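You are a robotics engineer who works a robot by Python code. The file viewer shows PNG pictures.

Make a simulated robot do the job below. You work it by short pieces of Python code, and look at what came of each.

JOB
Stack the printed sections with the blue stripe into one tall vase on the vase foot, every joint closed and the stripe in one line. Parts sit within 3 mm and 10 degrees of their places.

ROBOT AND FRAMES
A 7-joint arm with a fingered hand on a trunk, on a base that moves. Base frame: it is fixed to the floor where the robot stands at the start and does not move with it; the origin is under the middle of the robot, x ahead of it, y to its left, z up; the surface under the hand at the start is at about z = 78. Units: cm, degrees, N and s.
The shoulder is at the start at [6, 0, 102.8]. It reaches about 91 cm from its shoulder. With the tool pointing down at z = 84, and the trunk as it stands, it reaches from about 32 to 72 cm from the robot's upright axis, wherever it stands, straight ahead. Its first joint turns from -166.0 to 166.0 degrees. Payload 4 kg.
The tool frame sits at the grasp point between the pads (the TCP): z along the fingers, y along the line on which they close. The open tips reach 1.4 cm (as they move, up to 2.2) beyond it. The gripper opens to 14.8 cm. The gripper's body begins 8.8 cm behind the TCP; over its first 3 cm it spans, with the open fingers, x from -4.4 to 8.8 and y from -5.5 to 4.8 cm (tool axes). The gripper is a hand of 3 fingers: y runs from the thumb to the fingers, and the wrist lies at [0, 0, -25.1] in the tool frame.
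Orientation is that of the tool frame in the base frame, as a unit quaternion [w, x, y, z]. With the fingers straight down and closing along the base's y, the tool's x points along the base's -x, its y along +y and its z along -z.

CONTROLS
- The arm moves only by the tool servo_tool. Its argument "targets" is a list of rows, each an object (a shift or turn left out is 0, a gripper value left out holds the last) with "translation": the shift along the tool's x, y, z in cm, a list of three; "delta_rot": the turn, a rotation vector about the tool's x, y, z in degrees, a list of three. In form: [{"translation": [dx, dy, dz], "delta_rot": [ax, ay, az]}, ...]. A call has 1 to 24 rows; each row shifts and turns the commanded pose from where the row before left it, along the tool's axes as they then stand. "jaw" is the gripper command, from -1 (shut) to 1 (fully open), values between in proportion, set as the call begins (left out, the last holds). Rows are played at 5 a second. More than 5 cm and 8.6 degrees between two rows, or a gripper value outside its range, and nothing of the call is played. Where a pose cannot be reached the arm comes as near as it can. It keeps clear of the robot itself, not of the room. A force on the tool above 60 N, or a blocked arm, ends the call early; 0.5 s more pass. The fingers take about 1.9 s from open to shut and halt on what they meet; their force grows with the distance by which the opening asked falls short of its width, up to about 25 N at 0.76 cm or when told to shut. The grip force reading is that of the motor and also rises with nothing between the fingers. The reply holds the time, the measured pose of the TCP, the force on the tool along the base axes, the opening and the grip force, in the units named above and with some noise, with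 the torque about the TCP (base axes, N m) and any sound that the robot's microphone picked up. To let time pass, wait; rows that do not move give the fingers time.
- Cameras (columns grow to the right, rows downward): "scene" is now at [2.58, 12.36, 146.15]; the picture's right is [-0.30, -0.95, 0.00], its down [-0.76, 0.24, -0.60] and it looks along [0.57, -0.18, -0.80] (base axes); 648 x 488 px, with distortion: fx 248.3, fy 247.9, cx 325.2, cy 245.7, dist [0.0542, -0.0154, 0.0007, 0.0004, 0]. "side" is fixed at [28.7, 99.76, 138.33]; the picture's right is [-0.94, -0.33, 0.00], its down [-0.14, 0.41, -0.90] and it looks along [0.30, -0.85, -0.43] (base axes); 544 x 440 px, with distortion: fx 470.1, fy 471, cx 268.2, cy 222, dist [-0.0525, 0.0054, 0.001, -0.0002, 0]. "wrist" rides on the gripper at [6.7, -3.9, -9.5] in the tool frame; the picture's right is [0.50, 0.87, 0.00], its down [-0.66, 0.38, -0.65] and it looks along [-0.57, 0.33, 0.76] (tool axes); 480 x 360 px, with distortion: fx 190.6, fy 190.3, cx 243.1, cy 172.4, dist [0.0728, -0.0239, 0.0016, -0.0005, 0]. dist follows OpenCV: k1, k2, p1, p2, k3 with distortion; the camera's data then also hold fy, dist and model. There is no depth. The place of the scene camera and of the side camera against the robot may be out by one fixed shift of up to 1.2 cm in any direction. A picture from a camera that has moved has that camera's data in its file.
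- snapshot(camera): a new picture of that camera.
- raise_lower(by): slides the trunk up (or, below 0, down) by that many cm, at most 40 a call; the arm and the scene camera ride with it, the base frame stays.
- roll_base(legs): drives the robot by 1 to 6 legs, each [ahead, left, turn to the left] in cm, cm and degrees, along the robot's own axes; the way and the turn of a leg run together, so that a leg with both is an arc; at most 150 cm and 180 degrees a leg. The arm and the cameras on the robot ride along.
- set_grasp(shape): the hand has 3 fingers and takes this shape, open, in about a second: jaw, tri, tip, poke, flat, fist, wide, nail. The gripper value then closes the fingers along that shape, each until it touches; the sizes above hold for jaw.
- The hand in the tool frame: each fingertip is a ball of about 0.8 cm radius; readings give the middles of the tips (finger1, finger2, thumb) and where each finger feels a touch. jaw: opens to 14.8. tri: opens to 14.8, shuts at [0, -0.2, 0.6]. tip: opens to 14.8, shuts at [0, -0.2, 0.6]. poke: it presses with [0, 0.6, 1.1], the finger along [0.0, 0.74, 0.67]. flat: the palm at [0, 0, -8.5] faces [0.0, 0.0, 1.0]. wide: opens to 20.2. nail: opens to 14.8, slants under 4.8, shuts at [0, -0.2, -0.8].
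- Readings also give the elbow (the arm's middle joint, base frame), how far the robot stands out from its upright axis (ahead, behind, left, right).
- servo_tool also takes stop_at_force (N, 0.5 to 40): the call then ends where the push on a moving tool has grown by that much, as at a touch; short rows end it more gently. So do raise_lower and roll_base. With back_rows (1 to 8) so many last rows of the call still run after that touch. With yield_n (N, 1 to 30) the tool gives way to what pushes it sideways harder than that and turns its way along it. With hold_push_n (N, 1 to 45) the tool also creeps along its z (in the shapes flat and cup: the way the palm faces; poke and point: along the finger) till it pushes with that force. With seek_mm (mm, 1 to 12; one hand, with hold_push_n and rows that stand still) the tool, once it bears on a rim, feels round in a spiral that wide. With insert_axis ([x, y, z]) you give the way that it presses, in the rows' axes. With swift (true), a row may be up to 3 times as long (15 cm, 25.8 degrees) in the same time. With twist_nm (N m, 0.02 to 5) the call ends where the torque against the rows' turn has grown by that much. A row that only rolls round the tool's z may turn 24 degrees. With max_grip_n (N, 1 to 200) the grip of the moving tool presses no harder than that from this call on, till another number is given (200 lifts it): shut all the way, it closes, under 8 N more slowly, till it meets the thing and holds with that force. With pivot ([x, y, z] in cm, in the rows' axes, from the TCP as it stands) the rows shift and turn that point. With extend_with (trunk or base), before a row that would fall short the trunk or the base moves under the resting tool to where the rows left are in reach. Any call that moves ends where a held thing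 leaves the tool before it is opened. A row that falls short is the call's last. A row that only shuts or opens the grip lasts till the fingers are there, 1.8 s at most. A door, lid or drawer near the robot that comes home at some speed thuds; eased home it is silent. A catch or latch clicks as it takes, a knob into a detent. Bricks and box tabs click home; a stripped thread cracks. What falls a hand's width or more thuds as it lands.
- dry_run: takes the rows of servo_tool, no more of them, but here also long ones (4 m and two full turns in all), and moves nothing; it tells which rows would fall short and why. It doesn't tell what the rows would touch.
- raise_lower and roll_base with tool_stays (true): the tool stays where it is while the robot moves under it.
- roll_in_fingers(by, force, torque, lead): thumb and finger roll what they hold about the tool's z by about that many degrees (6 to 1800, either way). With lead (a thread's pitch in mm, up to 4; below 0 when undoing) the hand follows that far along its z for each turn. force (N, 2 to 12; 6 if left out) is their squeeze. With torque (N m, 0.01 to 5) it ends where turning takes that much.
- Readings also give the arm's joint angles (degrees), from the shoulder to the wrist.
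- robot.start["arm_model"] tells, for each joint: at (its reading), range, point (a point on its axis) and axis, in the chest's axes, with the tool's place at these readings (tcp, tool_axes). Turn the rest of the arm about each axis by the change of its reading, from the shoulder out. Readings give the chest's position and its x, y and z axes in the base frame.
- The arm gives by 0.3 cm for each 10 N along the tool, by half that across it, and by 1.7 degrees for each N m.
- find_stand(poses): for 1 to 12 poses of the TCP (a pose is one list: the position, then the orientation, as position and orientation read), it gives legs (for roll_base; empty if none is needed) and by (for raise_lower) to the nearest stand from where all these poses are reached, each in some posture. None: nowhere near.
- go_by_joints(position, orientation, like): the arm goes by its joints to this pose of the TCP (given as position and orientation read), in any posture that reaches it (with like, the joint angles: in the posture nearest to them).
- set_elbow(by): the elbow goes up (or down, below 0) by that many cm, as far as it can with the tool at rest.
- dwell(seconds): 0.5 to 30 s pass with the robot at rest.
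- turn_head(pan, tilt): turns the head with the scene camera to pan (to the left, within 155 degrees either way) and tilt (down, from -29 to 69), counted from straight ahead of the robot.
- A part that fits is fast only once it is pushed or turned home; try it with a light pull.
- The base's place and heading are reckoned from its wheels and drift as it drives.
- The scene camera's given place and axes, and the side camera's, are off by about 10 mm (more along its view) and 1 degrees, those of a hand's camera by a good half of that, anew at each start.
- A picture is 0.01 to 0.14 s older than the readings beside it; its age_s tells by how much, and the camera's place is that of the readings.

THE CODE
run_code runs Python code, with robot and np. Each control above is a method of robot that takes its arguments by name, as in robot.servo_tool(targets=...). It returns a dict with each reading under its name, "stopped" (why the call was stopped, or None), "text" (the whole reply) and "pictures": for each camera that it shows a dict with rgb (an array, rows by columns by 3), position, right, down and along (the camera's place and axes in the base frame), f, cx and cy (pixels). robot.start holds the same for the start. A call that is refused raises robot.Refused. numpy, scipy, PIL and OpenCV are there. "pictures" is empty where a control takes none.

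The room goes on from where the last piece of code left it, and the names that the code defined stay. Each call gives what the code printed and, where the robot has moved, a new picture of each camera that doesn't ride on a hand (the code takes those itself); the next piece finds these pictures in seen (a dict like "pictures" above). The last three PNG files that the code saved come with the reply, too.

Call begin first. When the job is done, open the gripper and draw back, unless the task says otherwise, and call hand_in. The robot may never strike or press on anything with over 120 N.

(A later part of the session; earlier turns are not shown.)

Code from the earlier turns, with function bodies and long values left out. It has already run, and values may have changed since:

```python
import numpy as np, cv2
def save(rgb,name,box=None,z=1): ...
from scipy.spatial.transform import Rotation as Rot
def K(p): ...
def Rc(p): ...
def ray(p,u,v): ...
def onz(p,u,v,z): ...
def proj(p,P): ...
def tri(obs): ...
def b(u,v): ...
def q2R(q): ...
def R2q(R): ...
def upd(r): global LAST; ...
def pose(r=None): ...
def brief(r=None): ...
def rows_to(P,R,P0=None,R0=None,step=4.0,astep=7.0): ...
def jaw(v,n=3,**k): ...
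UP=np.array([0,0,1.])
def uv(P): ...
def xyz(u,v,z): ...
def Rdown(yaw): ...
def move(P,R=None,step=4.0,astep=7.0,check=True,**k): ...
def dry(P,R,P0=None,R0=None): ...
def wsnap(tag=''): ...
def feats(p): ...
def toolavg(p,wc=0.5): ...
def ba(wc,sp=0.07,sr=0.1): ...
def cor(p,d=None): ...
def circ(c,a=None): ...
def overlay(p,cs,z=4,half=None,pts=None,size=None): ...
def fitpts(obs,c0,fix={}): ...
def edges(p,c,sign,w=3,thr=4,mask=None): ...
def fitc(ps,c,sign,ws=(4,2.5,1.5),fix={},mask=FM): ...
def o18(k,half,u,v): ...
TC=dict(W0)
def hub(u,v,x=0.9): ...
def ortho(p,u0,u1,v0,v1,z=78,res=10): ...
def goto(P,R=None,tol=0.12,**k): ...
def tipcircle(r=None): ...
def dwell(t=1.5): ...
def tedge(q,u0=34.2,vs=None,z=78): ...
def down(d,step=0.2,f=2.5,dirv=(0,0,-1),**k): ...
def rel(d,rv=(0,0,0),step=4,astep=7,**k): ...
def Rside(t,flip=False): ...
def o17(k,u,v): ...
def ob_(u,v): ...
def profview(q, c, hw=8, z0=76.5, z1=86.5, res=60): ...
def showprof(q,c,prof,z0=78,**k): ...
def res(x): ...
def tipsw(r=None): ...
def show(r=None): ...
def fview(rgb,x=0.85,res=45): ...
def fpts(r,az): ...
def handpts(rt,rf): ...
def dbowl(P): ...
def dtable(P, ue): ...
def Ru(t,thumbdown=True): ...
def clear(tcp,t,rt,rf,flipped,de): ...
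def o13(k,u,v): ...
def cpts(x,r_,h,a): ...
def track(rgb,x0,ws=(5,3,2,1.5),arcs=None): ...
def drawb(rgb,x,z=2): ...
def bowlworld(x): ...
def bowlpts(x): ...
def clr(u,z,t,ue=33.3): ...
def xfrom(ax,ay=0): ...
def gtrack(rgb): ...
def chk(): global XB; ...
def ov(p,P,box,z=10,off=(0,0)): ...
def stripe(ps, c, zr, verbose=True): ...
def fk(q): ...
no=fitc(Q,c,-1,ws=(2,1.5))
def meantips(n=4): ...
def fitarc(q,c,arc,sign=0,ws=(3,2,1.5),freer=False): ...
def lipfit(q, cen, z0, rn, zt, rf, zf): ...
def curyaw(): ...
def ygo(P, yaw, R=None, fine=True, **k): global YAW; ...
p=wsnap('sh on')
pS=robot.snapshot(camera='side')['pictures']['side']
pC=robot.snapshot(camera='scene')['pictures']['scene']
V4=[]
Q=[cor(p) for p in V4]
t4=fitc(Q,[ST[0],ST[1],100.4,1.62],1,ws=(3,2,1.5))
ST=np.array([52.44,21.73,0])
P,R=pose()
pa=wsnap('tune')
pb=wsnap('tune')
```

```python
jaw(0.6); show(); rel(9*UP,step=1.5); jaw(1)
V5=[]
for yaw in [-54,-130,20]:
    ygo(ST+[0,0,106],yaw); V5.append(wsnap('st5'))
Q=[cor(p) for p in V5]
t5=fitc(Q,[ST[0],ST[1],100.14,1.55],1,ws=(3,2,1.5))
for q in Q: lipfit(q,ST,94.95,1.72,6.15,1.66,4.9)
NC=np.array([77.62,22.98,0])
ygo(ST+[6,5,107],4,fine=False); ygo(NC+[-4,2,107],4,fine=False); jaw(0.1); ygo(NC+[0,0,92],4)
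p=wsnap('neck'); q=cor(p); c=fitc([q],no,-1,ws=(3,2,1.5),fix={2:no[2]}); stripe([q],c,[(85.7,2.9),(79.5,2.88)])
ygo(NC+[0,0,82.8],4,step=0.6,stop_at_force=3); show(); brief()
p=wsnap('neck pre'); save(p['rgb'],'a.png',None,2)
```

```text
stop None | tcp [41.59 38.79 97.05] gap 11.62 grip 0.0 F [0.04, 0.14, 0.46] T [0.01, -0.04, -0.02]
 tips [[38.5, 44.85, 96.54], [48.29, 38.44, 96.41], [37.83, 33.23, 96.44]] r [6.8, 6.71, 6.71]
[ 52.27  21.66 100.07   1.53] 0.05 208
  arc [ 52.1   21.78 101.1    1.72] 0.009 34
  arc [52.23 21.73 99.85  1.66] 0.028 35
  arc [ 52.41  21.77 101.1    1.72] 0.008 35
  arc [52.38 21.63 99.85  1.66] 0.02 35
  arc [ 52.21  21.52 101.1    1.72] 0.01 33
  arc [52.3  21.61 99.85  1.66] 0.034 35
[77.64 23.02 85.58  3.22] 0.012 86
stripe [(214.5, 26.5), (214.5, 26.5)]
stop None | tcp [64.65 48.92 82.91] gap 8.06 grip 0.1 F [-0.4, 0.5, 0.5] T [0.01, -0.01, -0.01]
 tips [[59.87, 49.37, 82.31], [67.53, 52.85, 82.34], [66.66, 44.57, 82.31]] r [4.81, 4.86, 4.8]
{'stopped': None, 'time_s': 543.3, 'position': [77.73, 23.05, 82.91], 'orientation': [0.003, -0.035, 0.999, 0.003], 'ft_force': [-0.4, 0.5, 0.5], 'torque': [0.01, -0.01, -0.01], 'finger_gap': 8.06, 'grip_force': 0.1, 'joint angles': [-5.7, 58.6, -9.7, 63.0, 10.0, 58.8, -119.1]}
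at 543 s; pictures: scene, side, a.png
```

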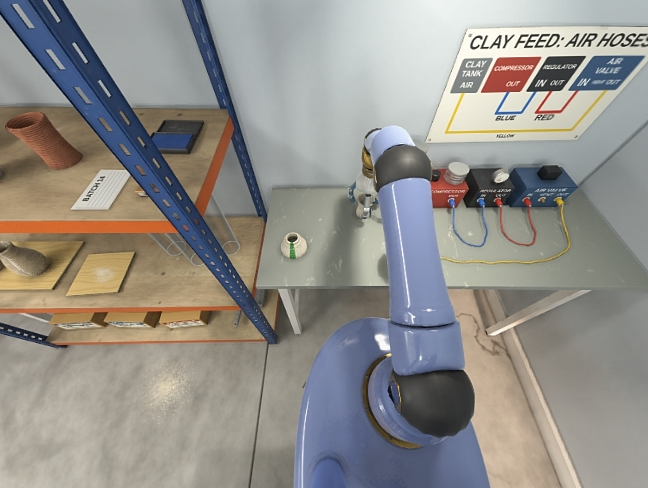

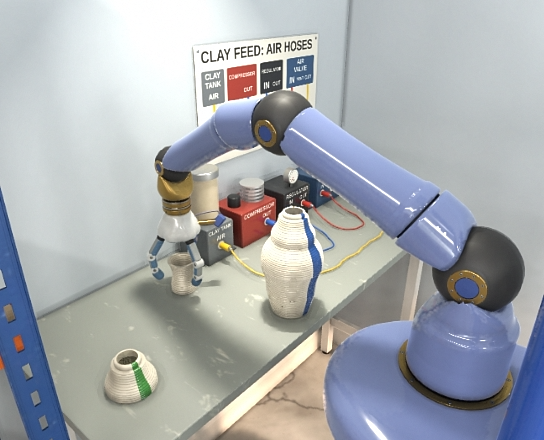

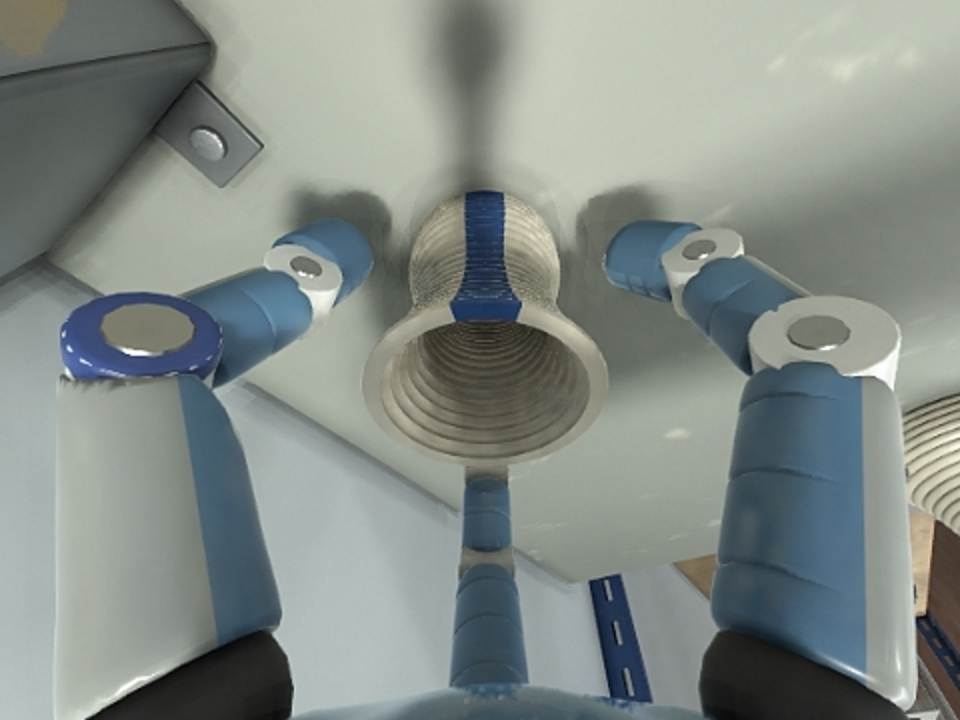

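```python
jaw(-1,n=4,max_grip_n=9); show(); tc=tipcircle(); print(tc); PG,RG=pose(); pg0=wsnap('neck closed')
rel(1.5*UP,step=0.4); dwell(1); show(); print(tipcircle())
ph=wsnap('neck held')
ygo(NC+[-3,2,95],4,fine=False,step=2); ygo(NC+[-6,3,110],-10,fine=False,step=2)
ST=np.array([52.28,21.67,0]); dy=160.3-214.5; Rpl=Rot.from_euler('z',dy,degrees=True).as_matrix()@RG
ygo(ST+[0,0,110],4+dy,R=Rpl,step=2,astep=5)
off=meantips(3); print(off)
tgt=ST-Rpl@np.array([off[0],off[1],0]); tgt[2]=107.0
ygo(tgt,4+dy,R=Rpl,step=0.7); show(); brief()
p=wsnap('neck over'); q=cor(p); P,R=pose(); dz=P[2]-PG[2]; cen=P+R@np.array([off[0],off[1],0]); print('by tips',cen.round(2),dz)
print('table: tips',(PG+RG@np.r_[tc[0][:2],0]).round(2)); c0_=fitc([cor(pg0)],no,-1,ws=(4,2,1.5),fix={3:3.2},mask=None)
c1_=fitc([q],[cen[0],cen[1],85.58+dz,3.2],-1,ws=(4,2,1.5),fix={3:3.2},mask=None)
save(np.hstack([overlay(cor(pg0),[c0_,[c0_[0],c0_[1],79,2.88]],size=750,half=110),overlay(q,[c1_,[c1_[0],c1_[1],79+dz,2.88],[*ST[:2],96.1,4.47],[*ST[:2],100.1,2.85]],size=750,half=110)]),'a.png')
pS=robot.snapshot(camera='side')['pictures']['side']; pC=robot.snapshot(camera='scene')['pictures']['scene']
save(np.hstack([pS['rgb'][140:280,240:350],pC['rgb'][150:290,380:490]]),'b.png',None,6)
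```

```text
stop None | tcp [64.45 48.96 82.86] gap 4.38 grip 9.2 F [-0.1, -0.06, 0.06] T [-0.01, 0.01, 0.0]
 tips [[61.45, 49.18, 82.27], [66.25, 51.44, 82.31], [65.61, 46.35, 82.31]] r [3.0, 3.07, 2.85]
 touch [[61.96, 49.27, 82.24], [65.93, 51.01, 82.26], [65.4, 46.79, 82.25]]
(array([-0.04,  0.13,  0.56]), 2.98)
F [-0.26, 0.05, -0.91] [-0.2, -0.2, -1.8] [0.0, -0.01, 0.0] [77.57, 22.91, 84.32]
stop None | tcp [64.55 48.74 84.32] gap 4.38 grip 9.6 F [-0.26, 0.05, -0.91] T [0.0, -0.01, 0.0]
 tips [[61.56, 48.97, 83.73], [66.36, 51.22, 83.77], [65.71, 46.13, 83.77]] r [3.0, 3.07, 2.85]
 touch [[62.03, 49.03, 83.68], [65.94, 50.75, 83.71], [65.56, 46.63, 83.71]]
(array([-0.04,  0.13,  0.56]), 2.98)
[-0.03  0.13  0.52]
stop None | tcp [ 41.15  38.8  106.92] gap 4.44 grip 8.9 F [0.4, 0.2, -1.4] T [-0.01, 0.03, -0.02]
 tips [[39.53, 41.41, 106.29], [44.22, 38.81, 106.38], [39.74, 36.32, 106.37]] r [3.08, 3.07, 2.85]
 touch [[39.88, 40.95, 106.36], [43.67, 39.03, 106.39], [40.0, 36.79, 106.33]]
{'stopped': None, 'time_s': 557.5, 'position': [52.17, 21.84, 106.92], 'orientation': [0.005, 0.421, 0.907, -0.001], 'ft_force': [0.4, 0.2, -1.4], 'torque': [-0.01, 0.03, -0.02], 'finger_gap': 4.44, 'grip_force': 8.9, 'joint angles': [-10.8, 4.8, -26.4, 106.9, 2.4, 68.2, -77.1]}
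by tips [ 52.29  21.9  106.92] 24.060000000000002
table: tips [77.58 23.28 82.86]
[77.35 22.88 85.83  3.2 ] 0.024 35
[ 52.07  21.98 109.87   3.2 ] 0.021 38
at 557 s; pictures: scene, side, a.png, b.png
```

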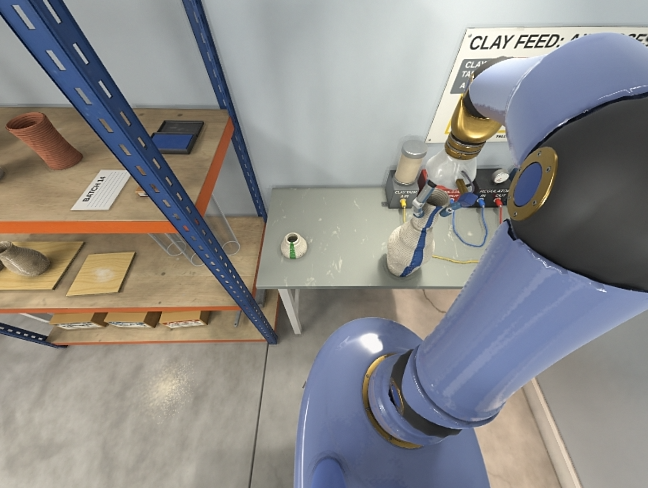

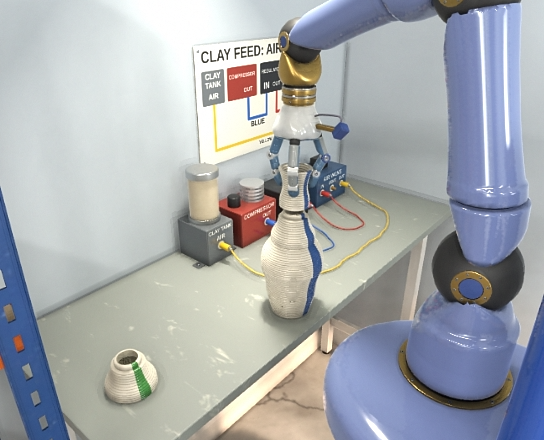

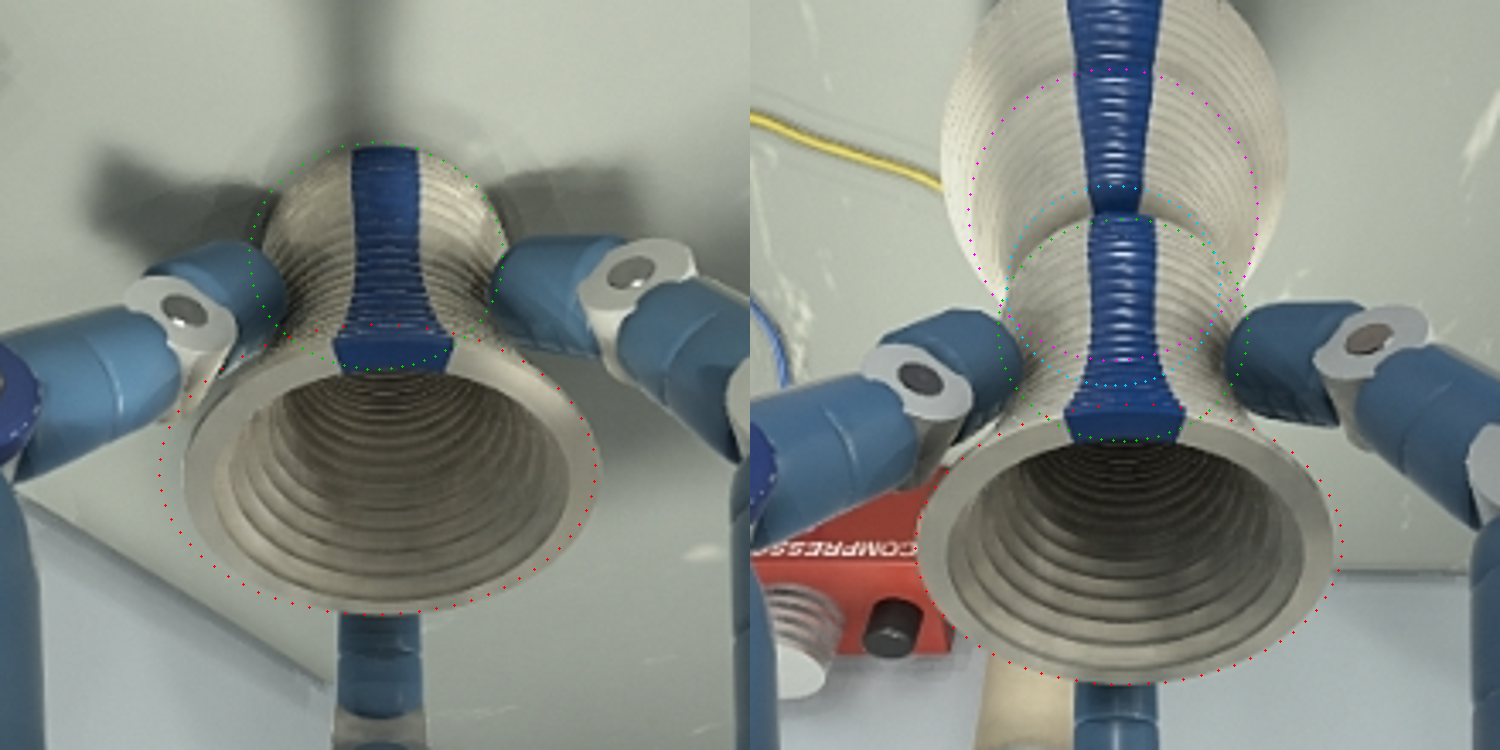

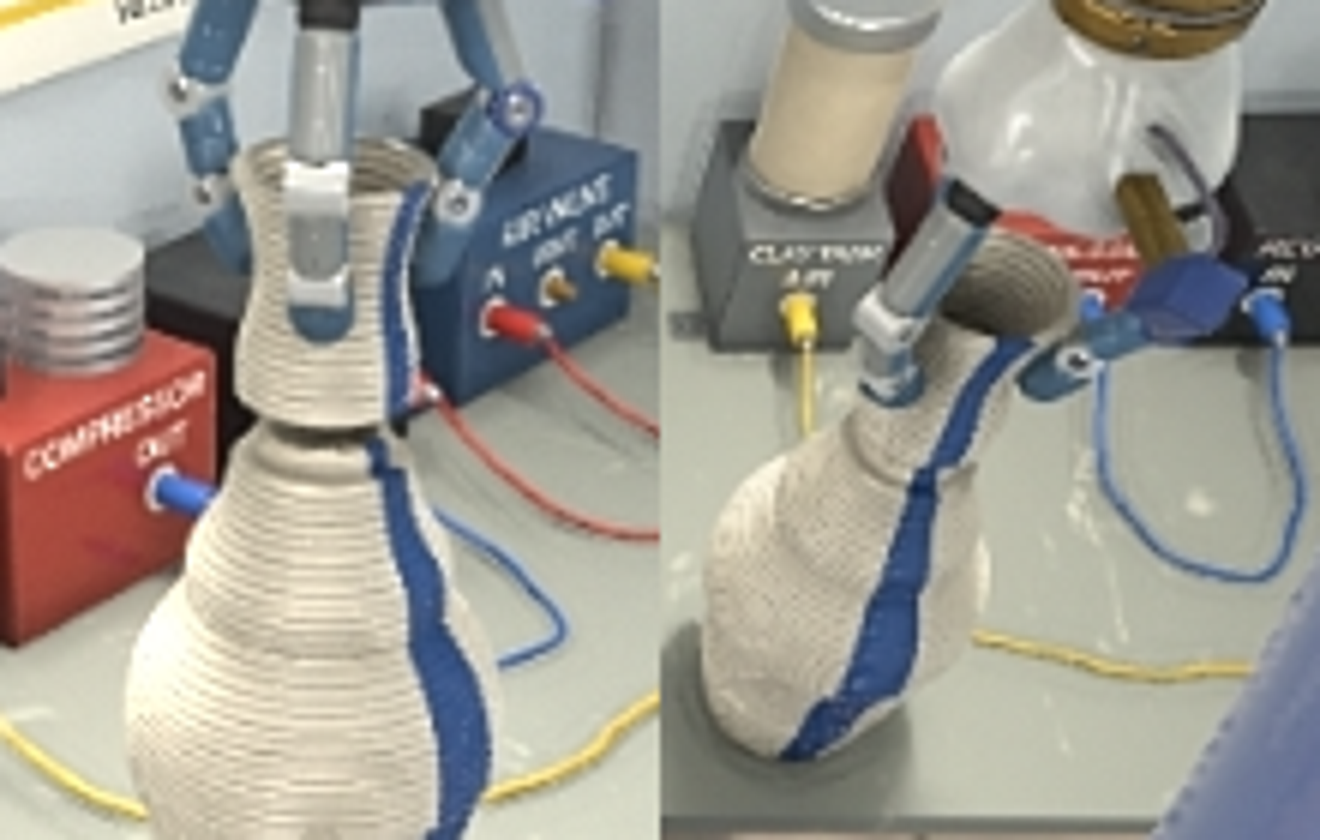

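```python
rel([-0.01,-0.22,0]); show()
down(2.5,0.1,3); dwell(1); show()
p=wsnap('neck on'); save(p['rgb'][20:280,130:360],'a.png',None,4)
pS=robot.snapshot(camera='side')['pictures']['side']; pC=robot.snapshot(camera='scene')['pictures']['scene']
save(np.hstack([pS['rgb'][140:280,240:350],pC['rgb'][150:290,380:490]]),'b.png',None,6)
```

```text
stop None | tcp [ 41.07  38.53 106.85] gap 4.44 grip 8.9 F [0.0, 0.5, -1.2] T [-0.01, -0.02, 0.03]
 tips [[39.45, 41.14, 106.22], [44.14, 38.55, 106.31], [39.66, 36.06, 106.3]] r [3.08, 3.07, 2.85]
 touch [[39.81, 40.75, 106.34], [43.56, 38.71, 106.29], [39.84, 36.48, 106.25]]
Traceback (most recent call last):
  File "code83", line 3, in <module>
    down(2.5,0.1,3); dwell(1); show()
    ~~~~^^^^^^^^^^^
  File "code17", line 4, in down
    P,R=pose(); r=upd(robot.servo_tool(targets=rows_to(P+d*np.array(dirv),R,step=step),stop_at_force=f,**k)); brief(); return r
                      ~~~~~~~~~~~~~~~~^^^^^^^^^^^^^^^^^^^^^^^^^^^^^^^^^^^^^^^^^^^^^^^^^^^^^^^^^^^^^^^^^^^^^
Refused: the rows must be a list of 1 to 24 entries
at 558 s; pictures: scene, side
```

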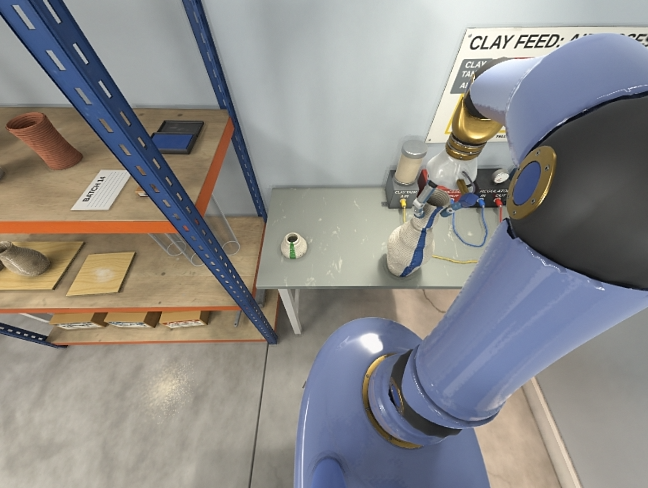

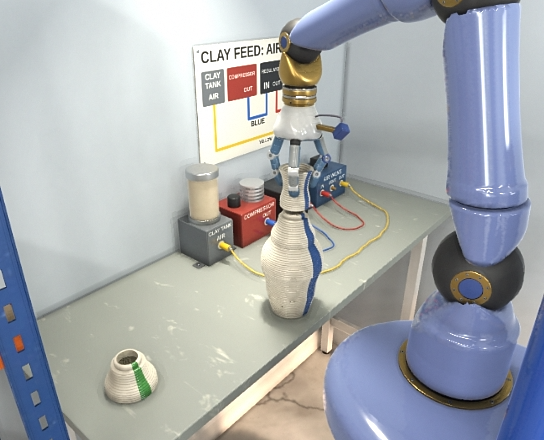

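```python
down(2.4,0.11,3); dwell(1); show()
p=wsnap('neck on'); save(p['rgb'][20:280,130:360],'a.png',None,4)
pS=robot.snapshot(camera='side')['pictures']['side']; pC=robot.snapshot(camera='scene')['pictures']['scene']
save(np.hstack([pS['rgb'][140:280,240:350],pC['rgb'][150:290,380:490]]),'b.png',None,6)
```

```text
{'stopped': "stopped in row 22: the force on the tool changed by as much as was asked; the commanded pose now lies on the row's line, as far along as the tool got", 'time_s': 563.1, 'position': [52.14, 21.61, 104.81], 'orientation': [0.006, 0.421, 0.907, -0.001], 'ft_force': [0.0, -0.5, 0.3], 'torque': [-0.02, 0.02, -0.01], 'finger_gap': 4.53, 'grip_force': 9.2, 'joint angles': [-10.2, 6.2, -26.3, 109.4, 3.1, 64.4, -78.0]}
F [0.12, 0.03, 0.55] [0.4, -0.2, 0.7] [-0.03, 0.04, 0.05] [52.14, 21.62, 104.81]
stop None | tcp [ 41.2   38.58 104.81] gap 4.53 grip 9.0 F [0.12, 0.03, 0.55] T [-0.03, 0.04, 0.05]
 tips [[39.63, 41.12, 104.26], [44.29, 38.56, 104.29], [39.79, 36.11, 104.26]] r [2.99, 3.08, 2.85]
 touch [[39.96, 40.76, 104.31], [43.81, 38.59, 104.29], [40.09, 36.52, 104.28]]
at 564 s; pictures: scene, side, a.png, b.png
```

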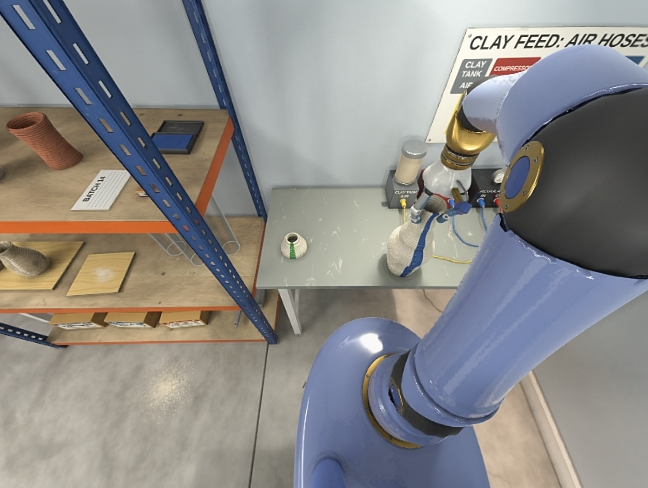

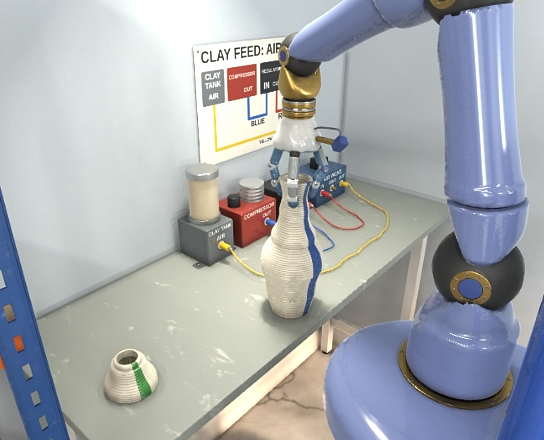

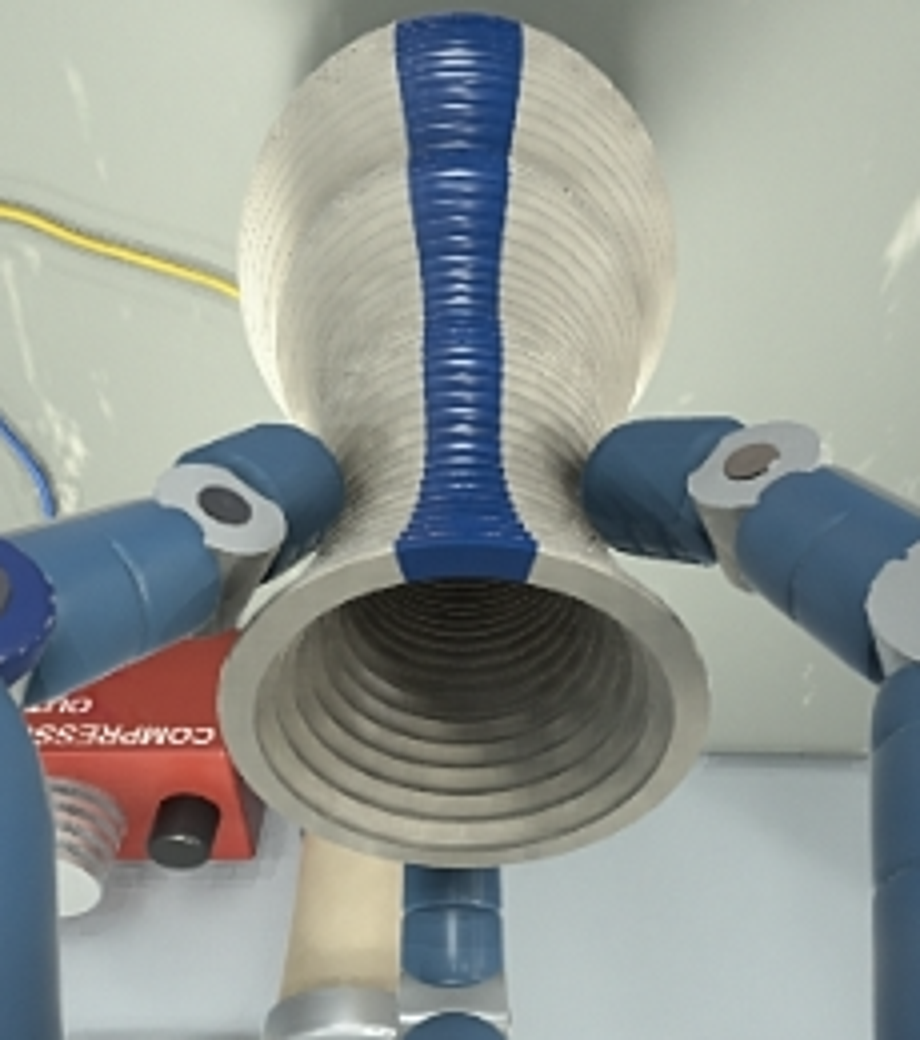

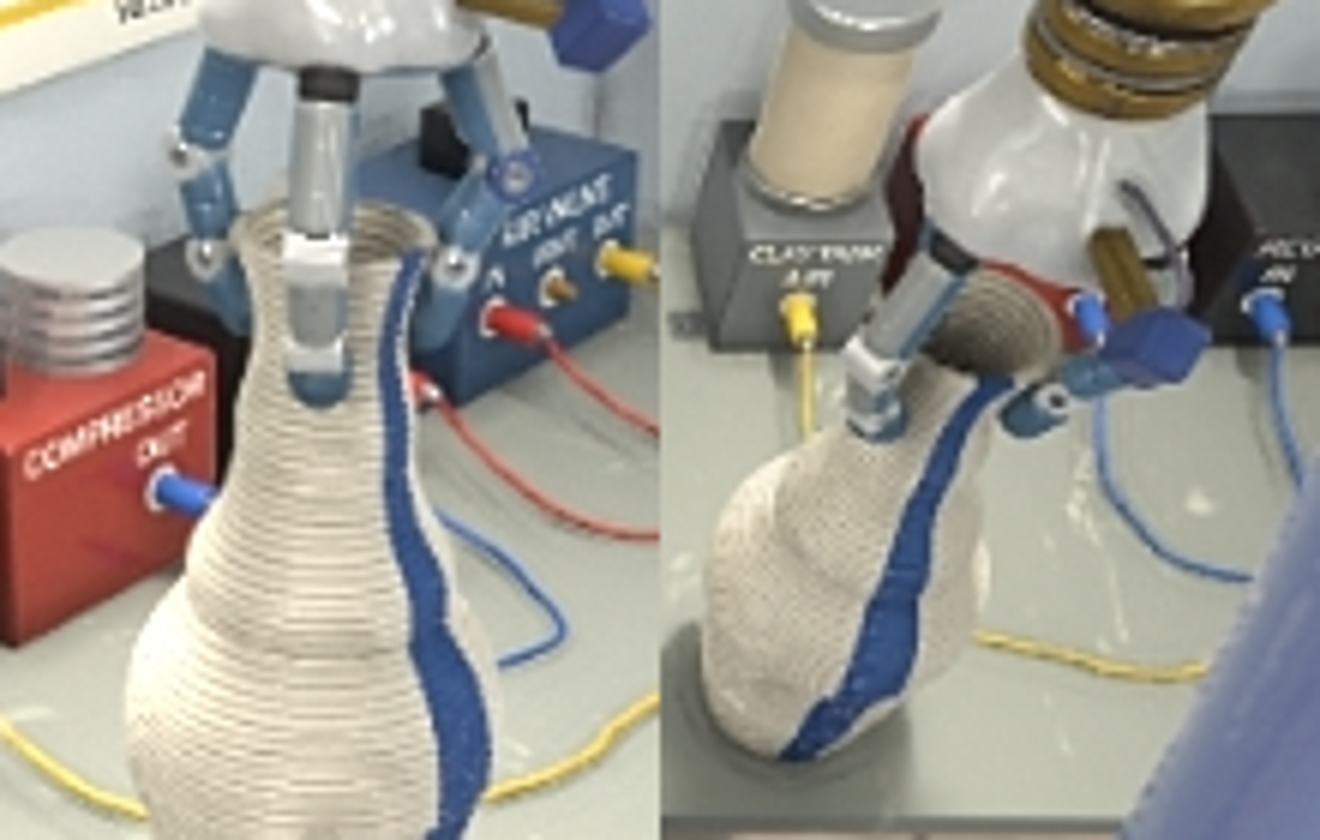

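```python
jaw(0.5); show(); rel(9*UP,step=1.5); jaw(1)
ygo(ST+[0,0,114],-51); VT=[wsnap('top')]
ygo(ST+[0,0,114],-141); VT.append(wsnap('top'))
Q=[cor(p) for p in VT]; t6=fitc(Q,[ST[0],ST[1],107.6,3.19],-1,ws=(3,2,1.5)); stripe(Q,t6,[(107.7,2.9)])
ygo(xyz(38,62,114),-141,fine=False); ygo(xyz(38,62,98),-120,fine=False)
def lookpose(campos,target,R0):
    # tool pose nearest to R0 that puts the target a little above the middle of the wrist picture
    dt=TC['along']-0.25*TC['down']; dt/=np.linalg.norm(dt); d=np.array(target,float)-campos; d/=np.linalg.norm(d)
    a=R0@dt; ax=np.cross(a,d); R=Rot.from_rotvec(ax/np.linalg.norm(ax)*np.arccos(a@d)).as_matrix()@R0
    return campos-R@TC['position'],R
P,R=lookpose(xyz(33,68,95),ST+[0,0,92],Rdown(-125)); print(uv(P),uv(P-25*R[:,2])); dry(P,R)
```

```text
stop None | tcp [ 41.2   38.58 104.8 ] gap 10.97 grip 0.2 F [0.23, 0.2, 0.03] T [0.0, -0.02, 0.01]
 tips [[37.95, 44.08, 104.17], [47.52, 38.79, 104.31], [38.09, 33.06, 104.16]] r [6.39, 6.32, 6.34]
[ 52.29  21.76 107.52   3.24] 0.022 75
stripe [(161.5, 26.5), (159.5, 27.5)]
[36.3  56.29 96.56] [ 30.7   76.63 109.97]
every row is in reach
fingertips at the last pose, as now bent (base frame): [[61.2, 41.0, 92.8], [53.4, 35.1, 103.1], [47.1, 42.4, 92.7]]
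at 576 s; pictures: scene, side
```

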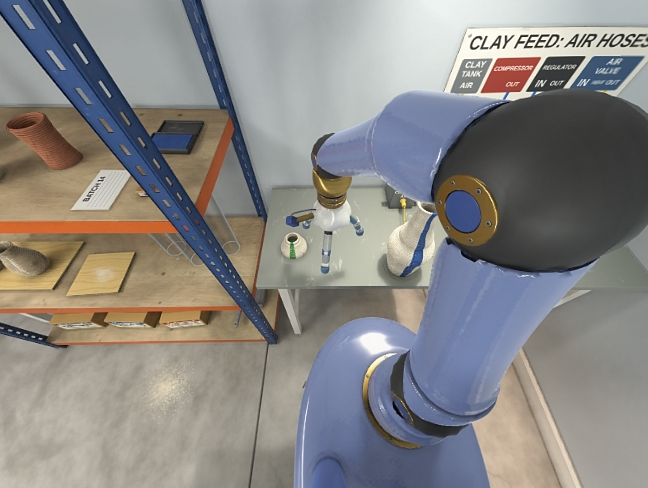

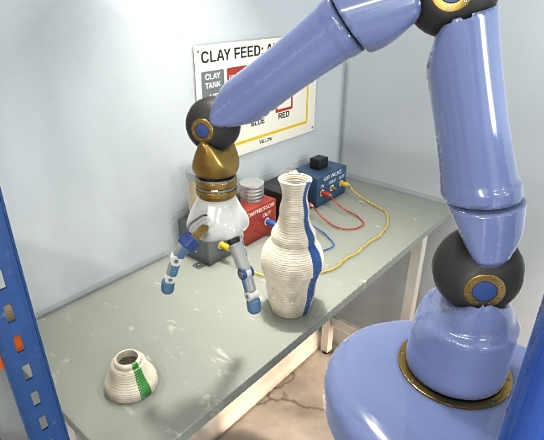

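```python
r=move(P,R,step=2,astep=4,check=False); brief()
p=wsnap('check'); q=cor(p)
im,to=profview(q,[52.45,21.68],hw=9,z0=76,z1=109,res=40)
for zj in (83.15,89.0,94.95,100.05):
    y=int((109-zj)*40); cv2.line(im,(0,y),(40,y),(255,0,0),2)
save(im,'a.png')
pC=robot.snapshot(camera='scene')['pictures']['scene']; pS=robot.snapshot(camera='side')['pictures']['side']
save(pS['rgb'][160:330,240:350],'b.png',None,6)
```

```text
{'stopped': None, 'time_s': 580.0, 'position': [53.91, 39.88, 96.58], 'orientation': [0.403, 0.783, 0.4, -0.254], 'ft_force': [-0.2, -0.6, 0.0], 'torque': [0.02, -0.01, -0.03], 'finger_gap': 14.79, 'grip_force': 0.1, 'joint angles': [-56.6, 27.3, -11.0, 120.3, -43.7, 74.2, 89.2]}
at 580 s; pictures: scene, side, a.png, b.png
```

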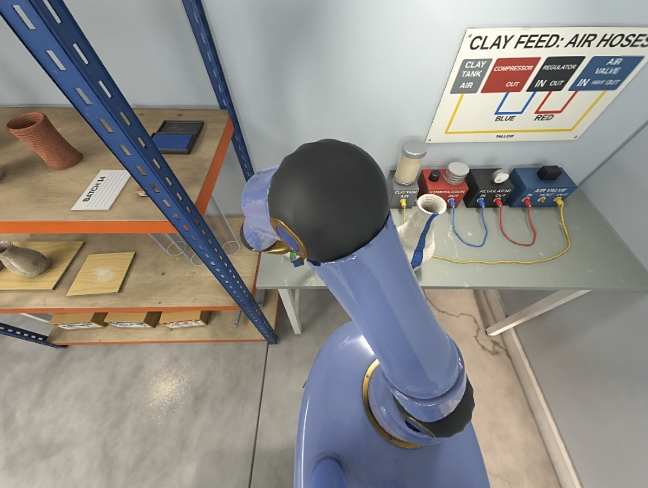

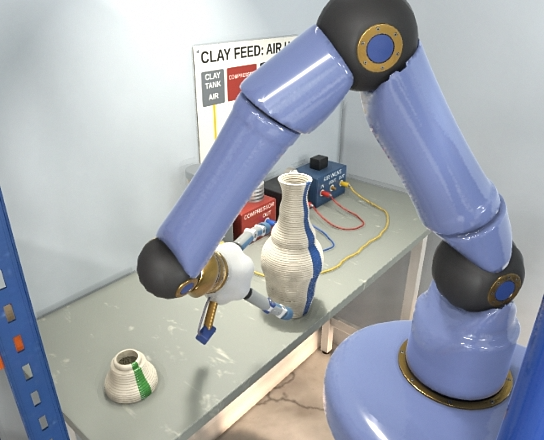

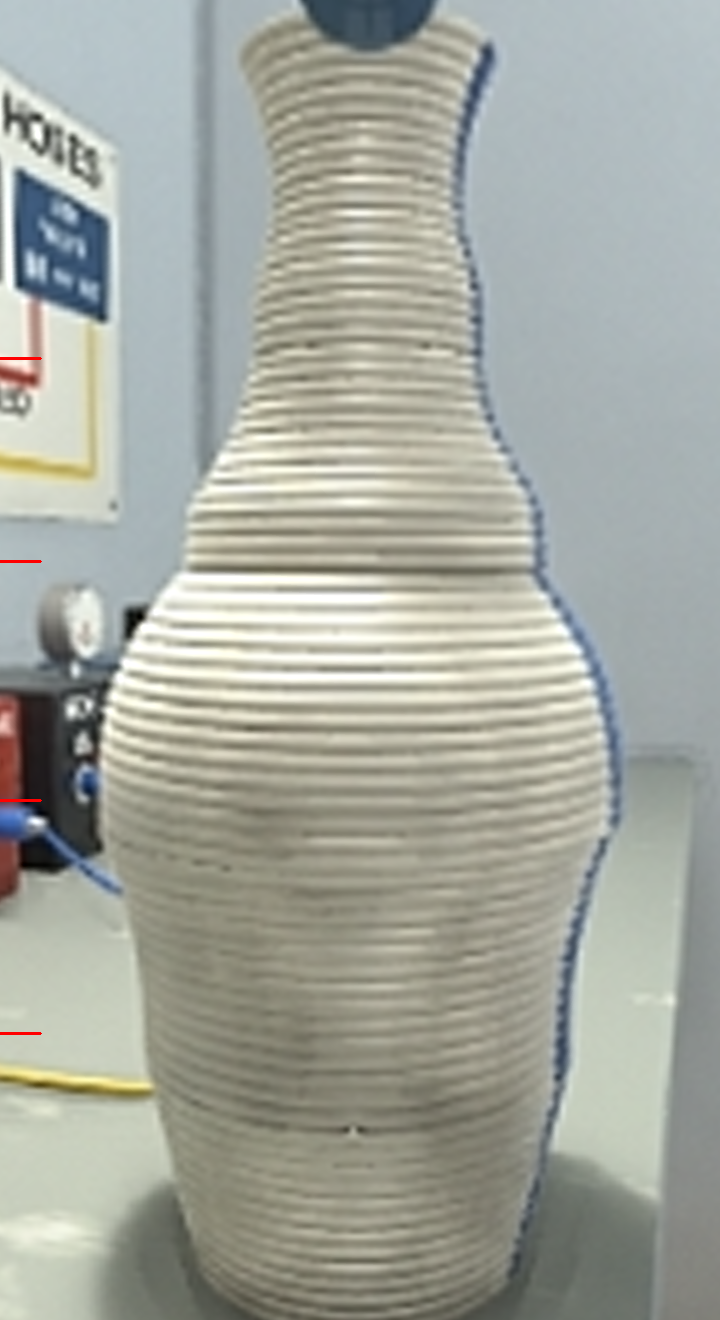

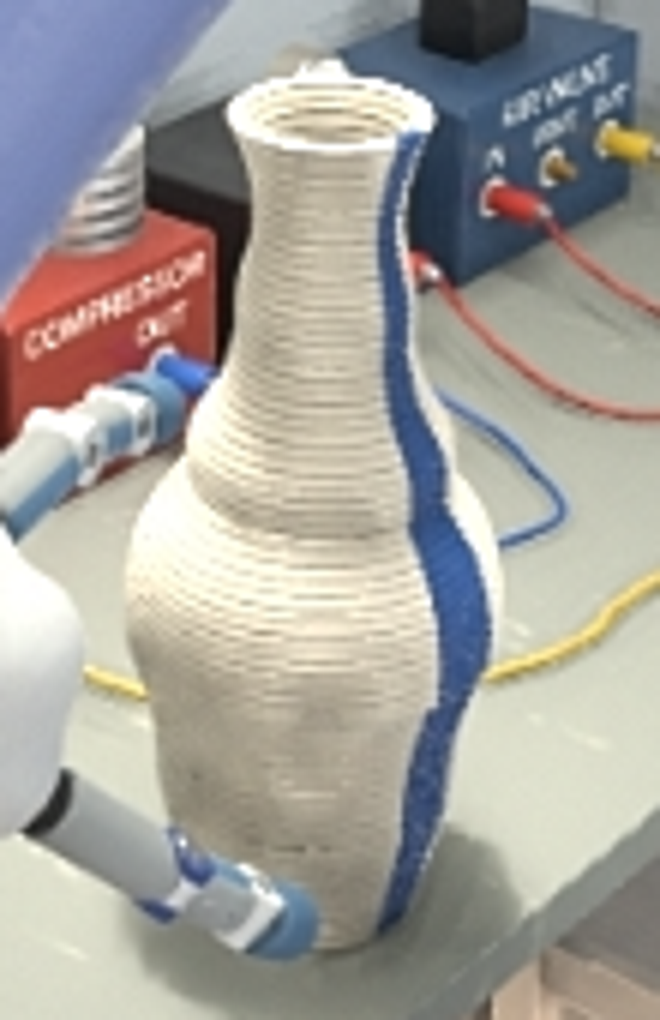

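```python
import inspect
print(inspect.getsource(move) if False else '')
r=move(xyz(38,62,100),Rdown(-120),step=2,astep=4,check=False)
try:
    brief(r)
except Exception as e:
    print('brief',e)
```

```text
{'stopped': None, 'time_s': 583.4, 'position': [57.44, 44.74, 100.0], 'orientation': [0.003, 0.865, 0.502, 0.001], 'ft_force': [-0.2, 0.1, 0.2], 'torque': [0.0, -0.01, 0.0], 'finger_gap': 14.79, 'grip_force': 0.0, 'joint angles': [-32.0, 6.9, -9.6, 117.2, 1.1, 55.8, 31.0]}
at 583 s; pictures: scene, side
```

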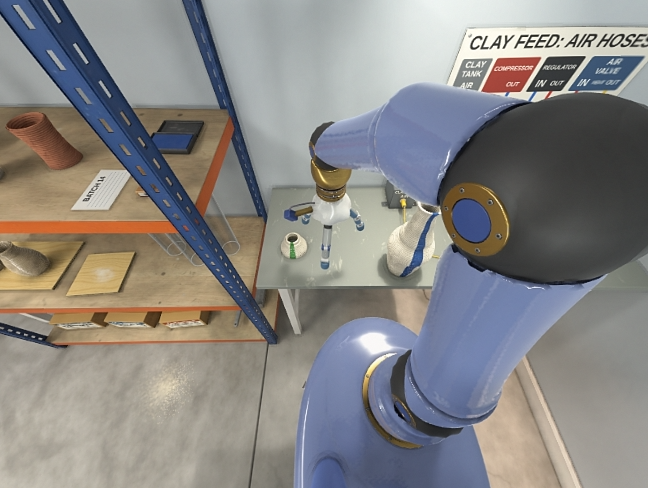

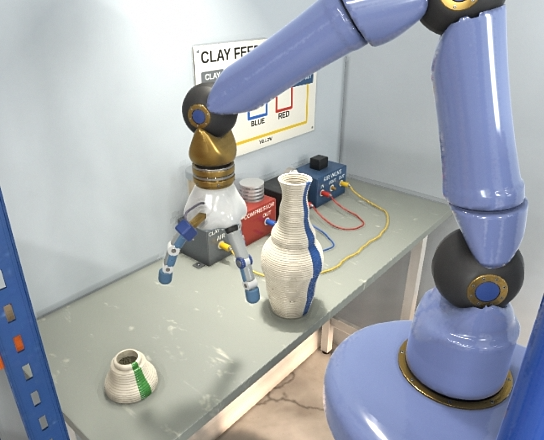

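```python
r=move(xyz(34,61,115),Rdown(-120),check=False)
brief(r)
r=robot.dwell(seconds=3)
s=robot.snapshot(camera='side')
from PIL import Image
im=Image.fromarray(s['pictures']['side']['rgb']).crop((220,150,370,340)).resize((750,950),Image.LANCZOS)
im.save('final_side.png')
```

```text
{'stopped': None, 'time_s': 584.7, 'position': [53.32, 44.98, 115.0], 'orientation': [-0.002, 0.866, 0.5, 0.001], 'ft_force': [0.7, -0.1, 0.6], 'torque': [-0.03, 0.02, 0.02], 'finger_gap': 14.79, 'grip_force': 0.0, 'joint angles': [-32.2, -6.4, -7.8, 104.3, -0.7, 82.1, 34.0]}
at 588 s; pictures: scene, side, final_side.png
```

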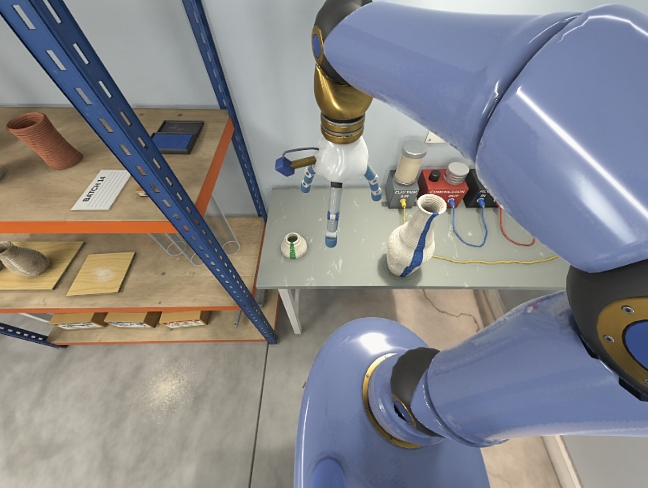

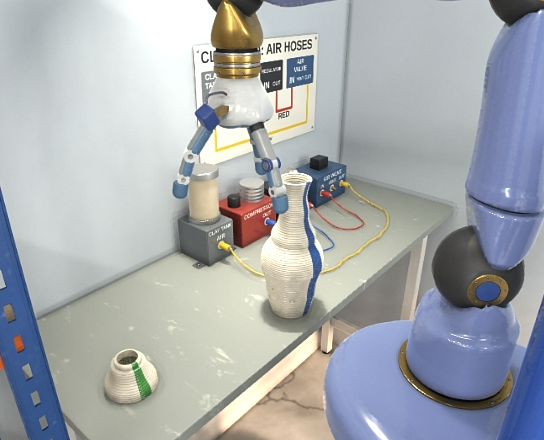

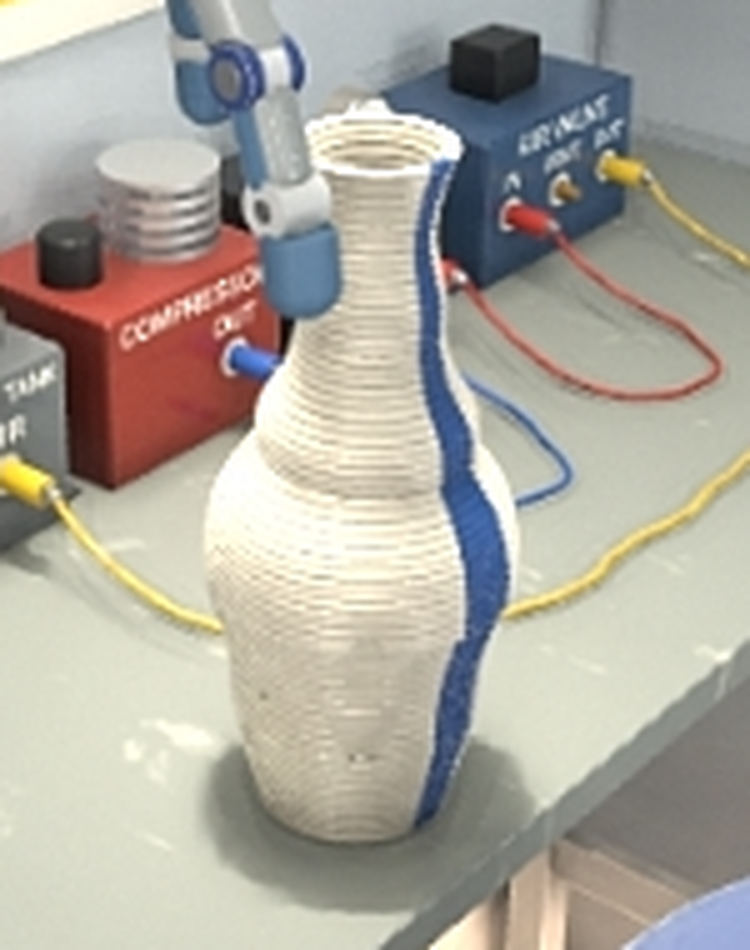

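Request:
hand_in()

```text
Handed in.
```

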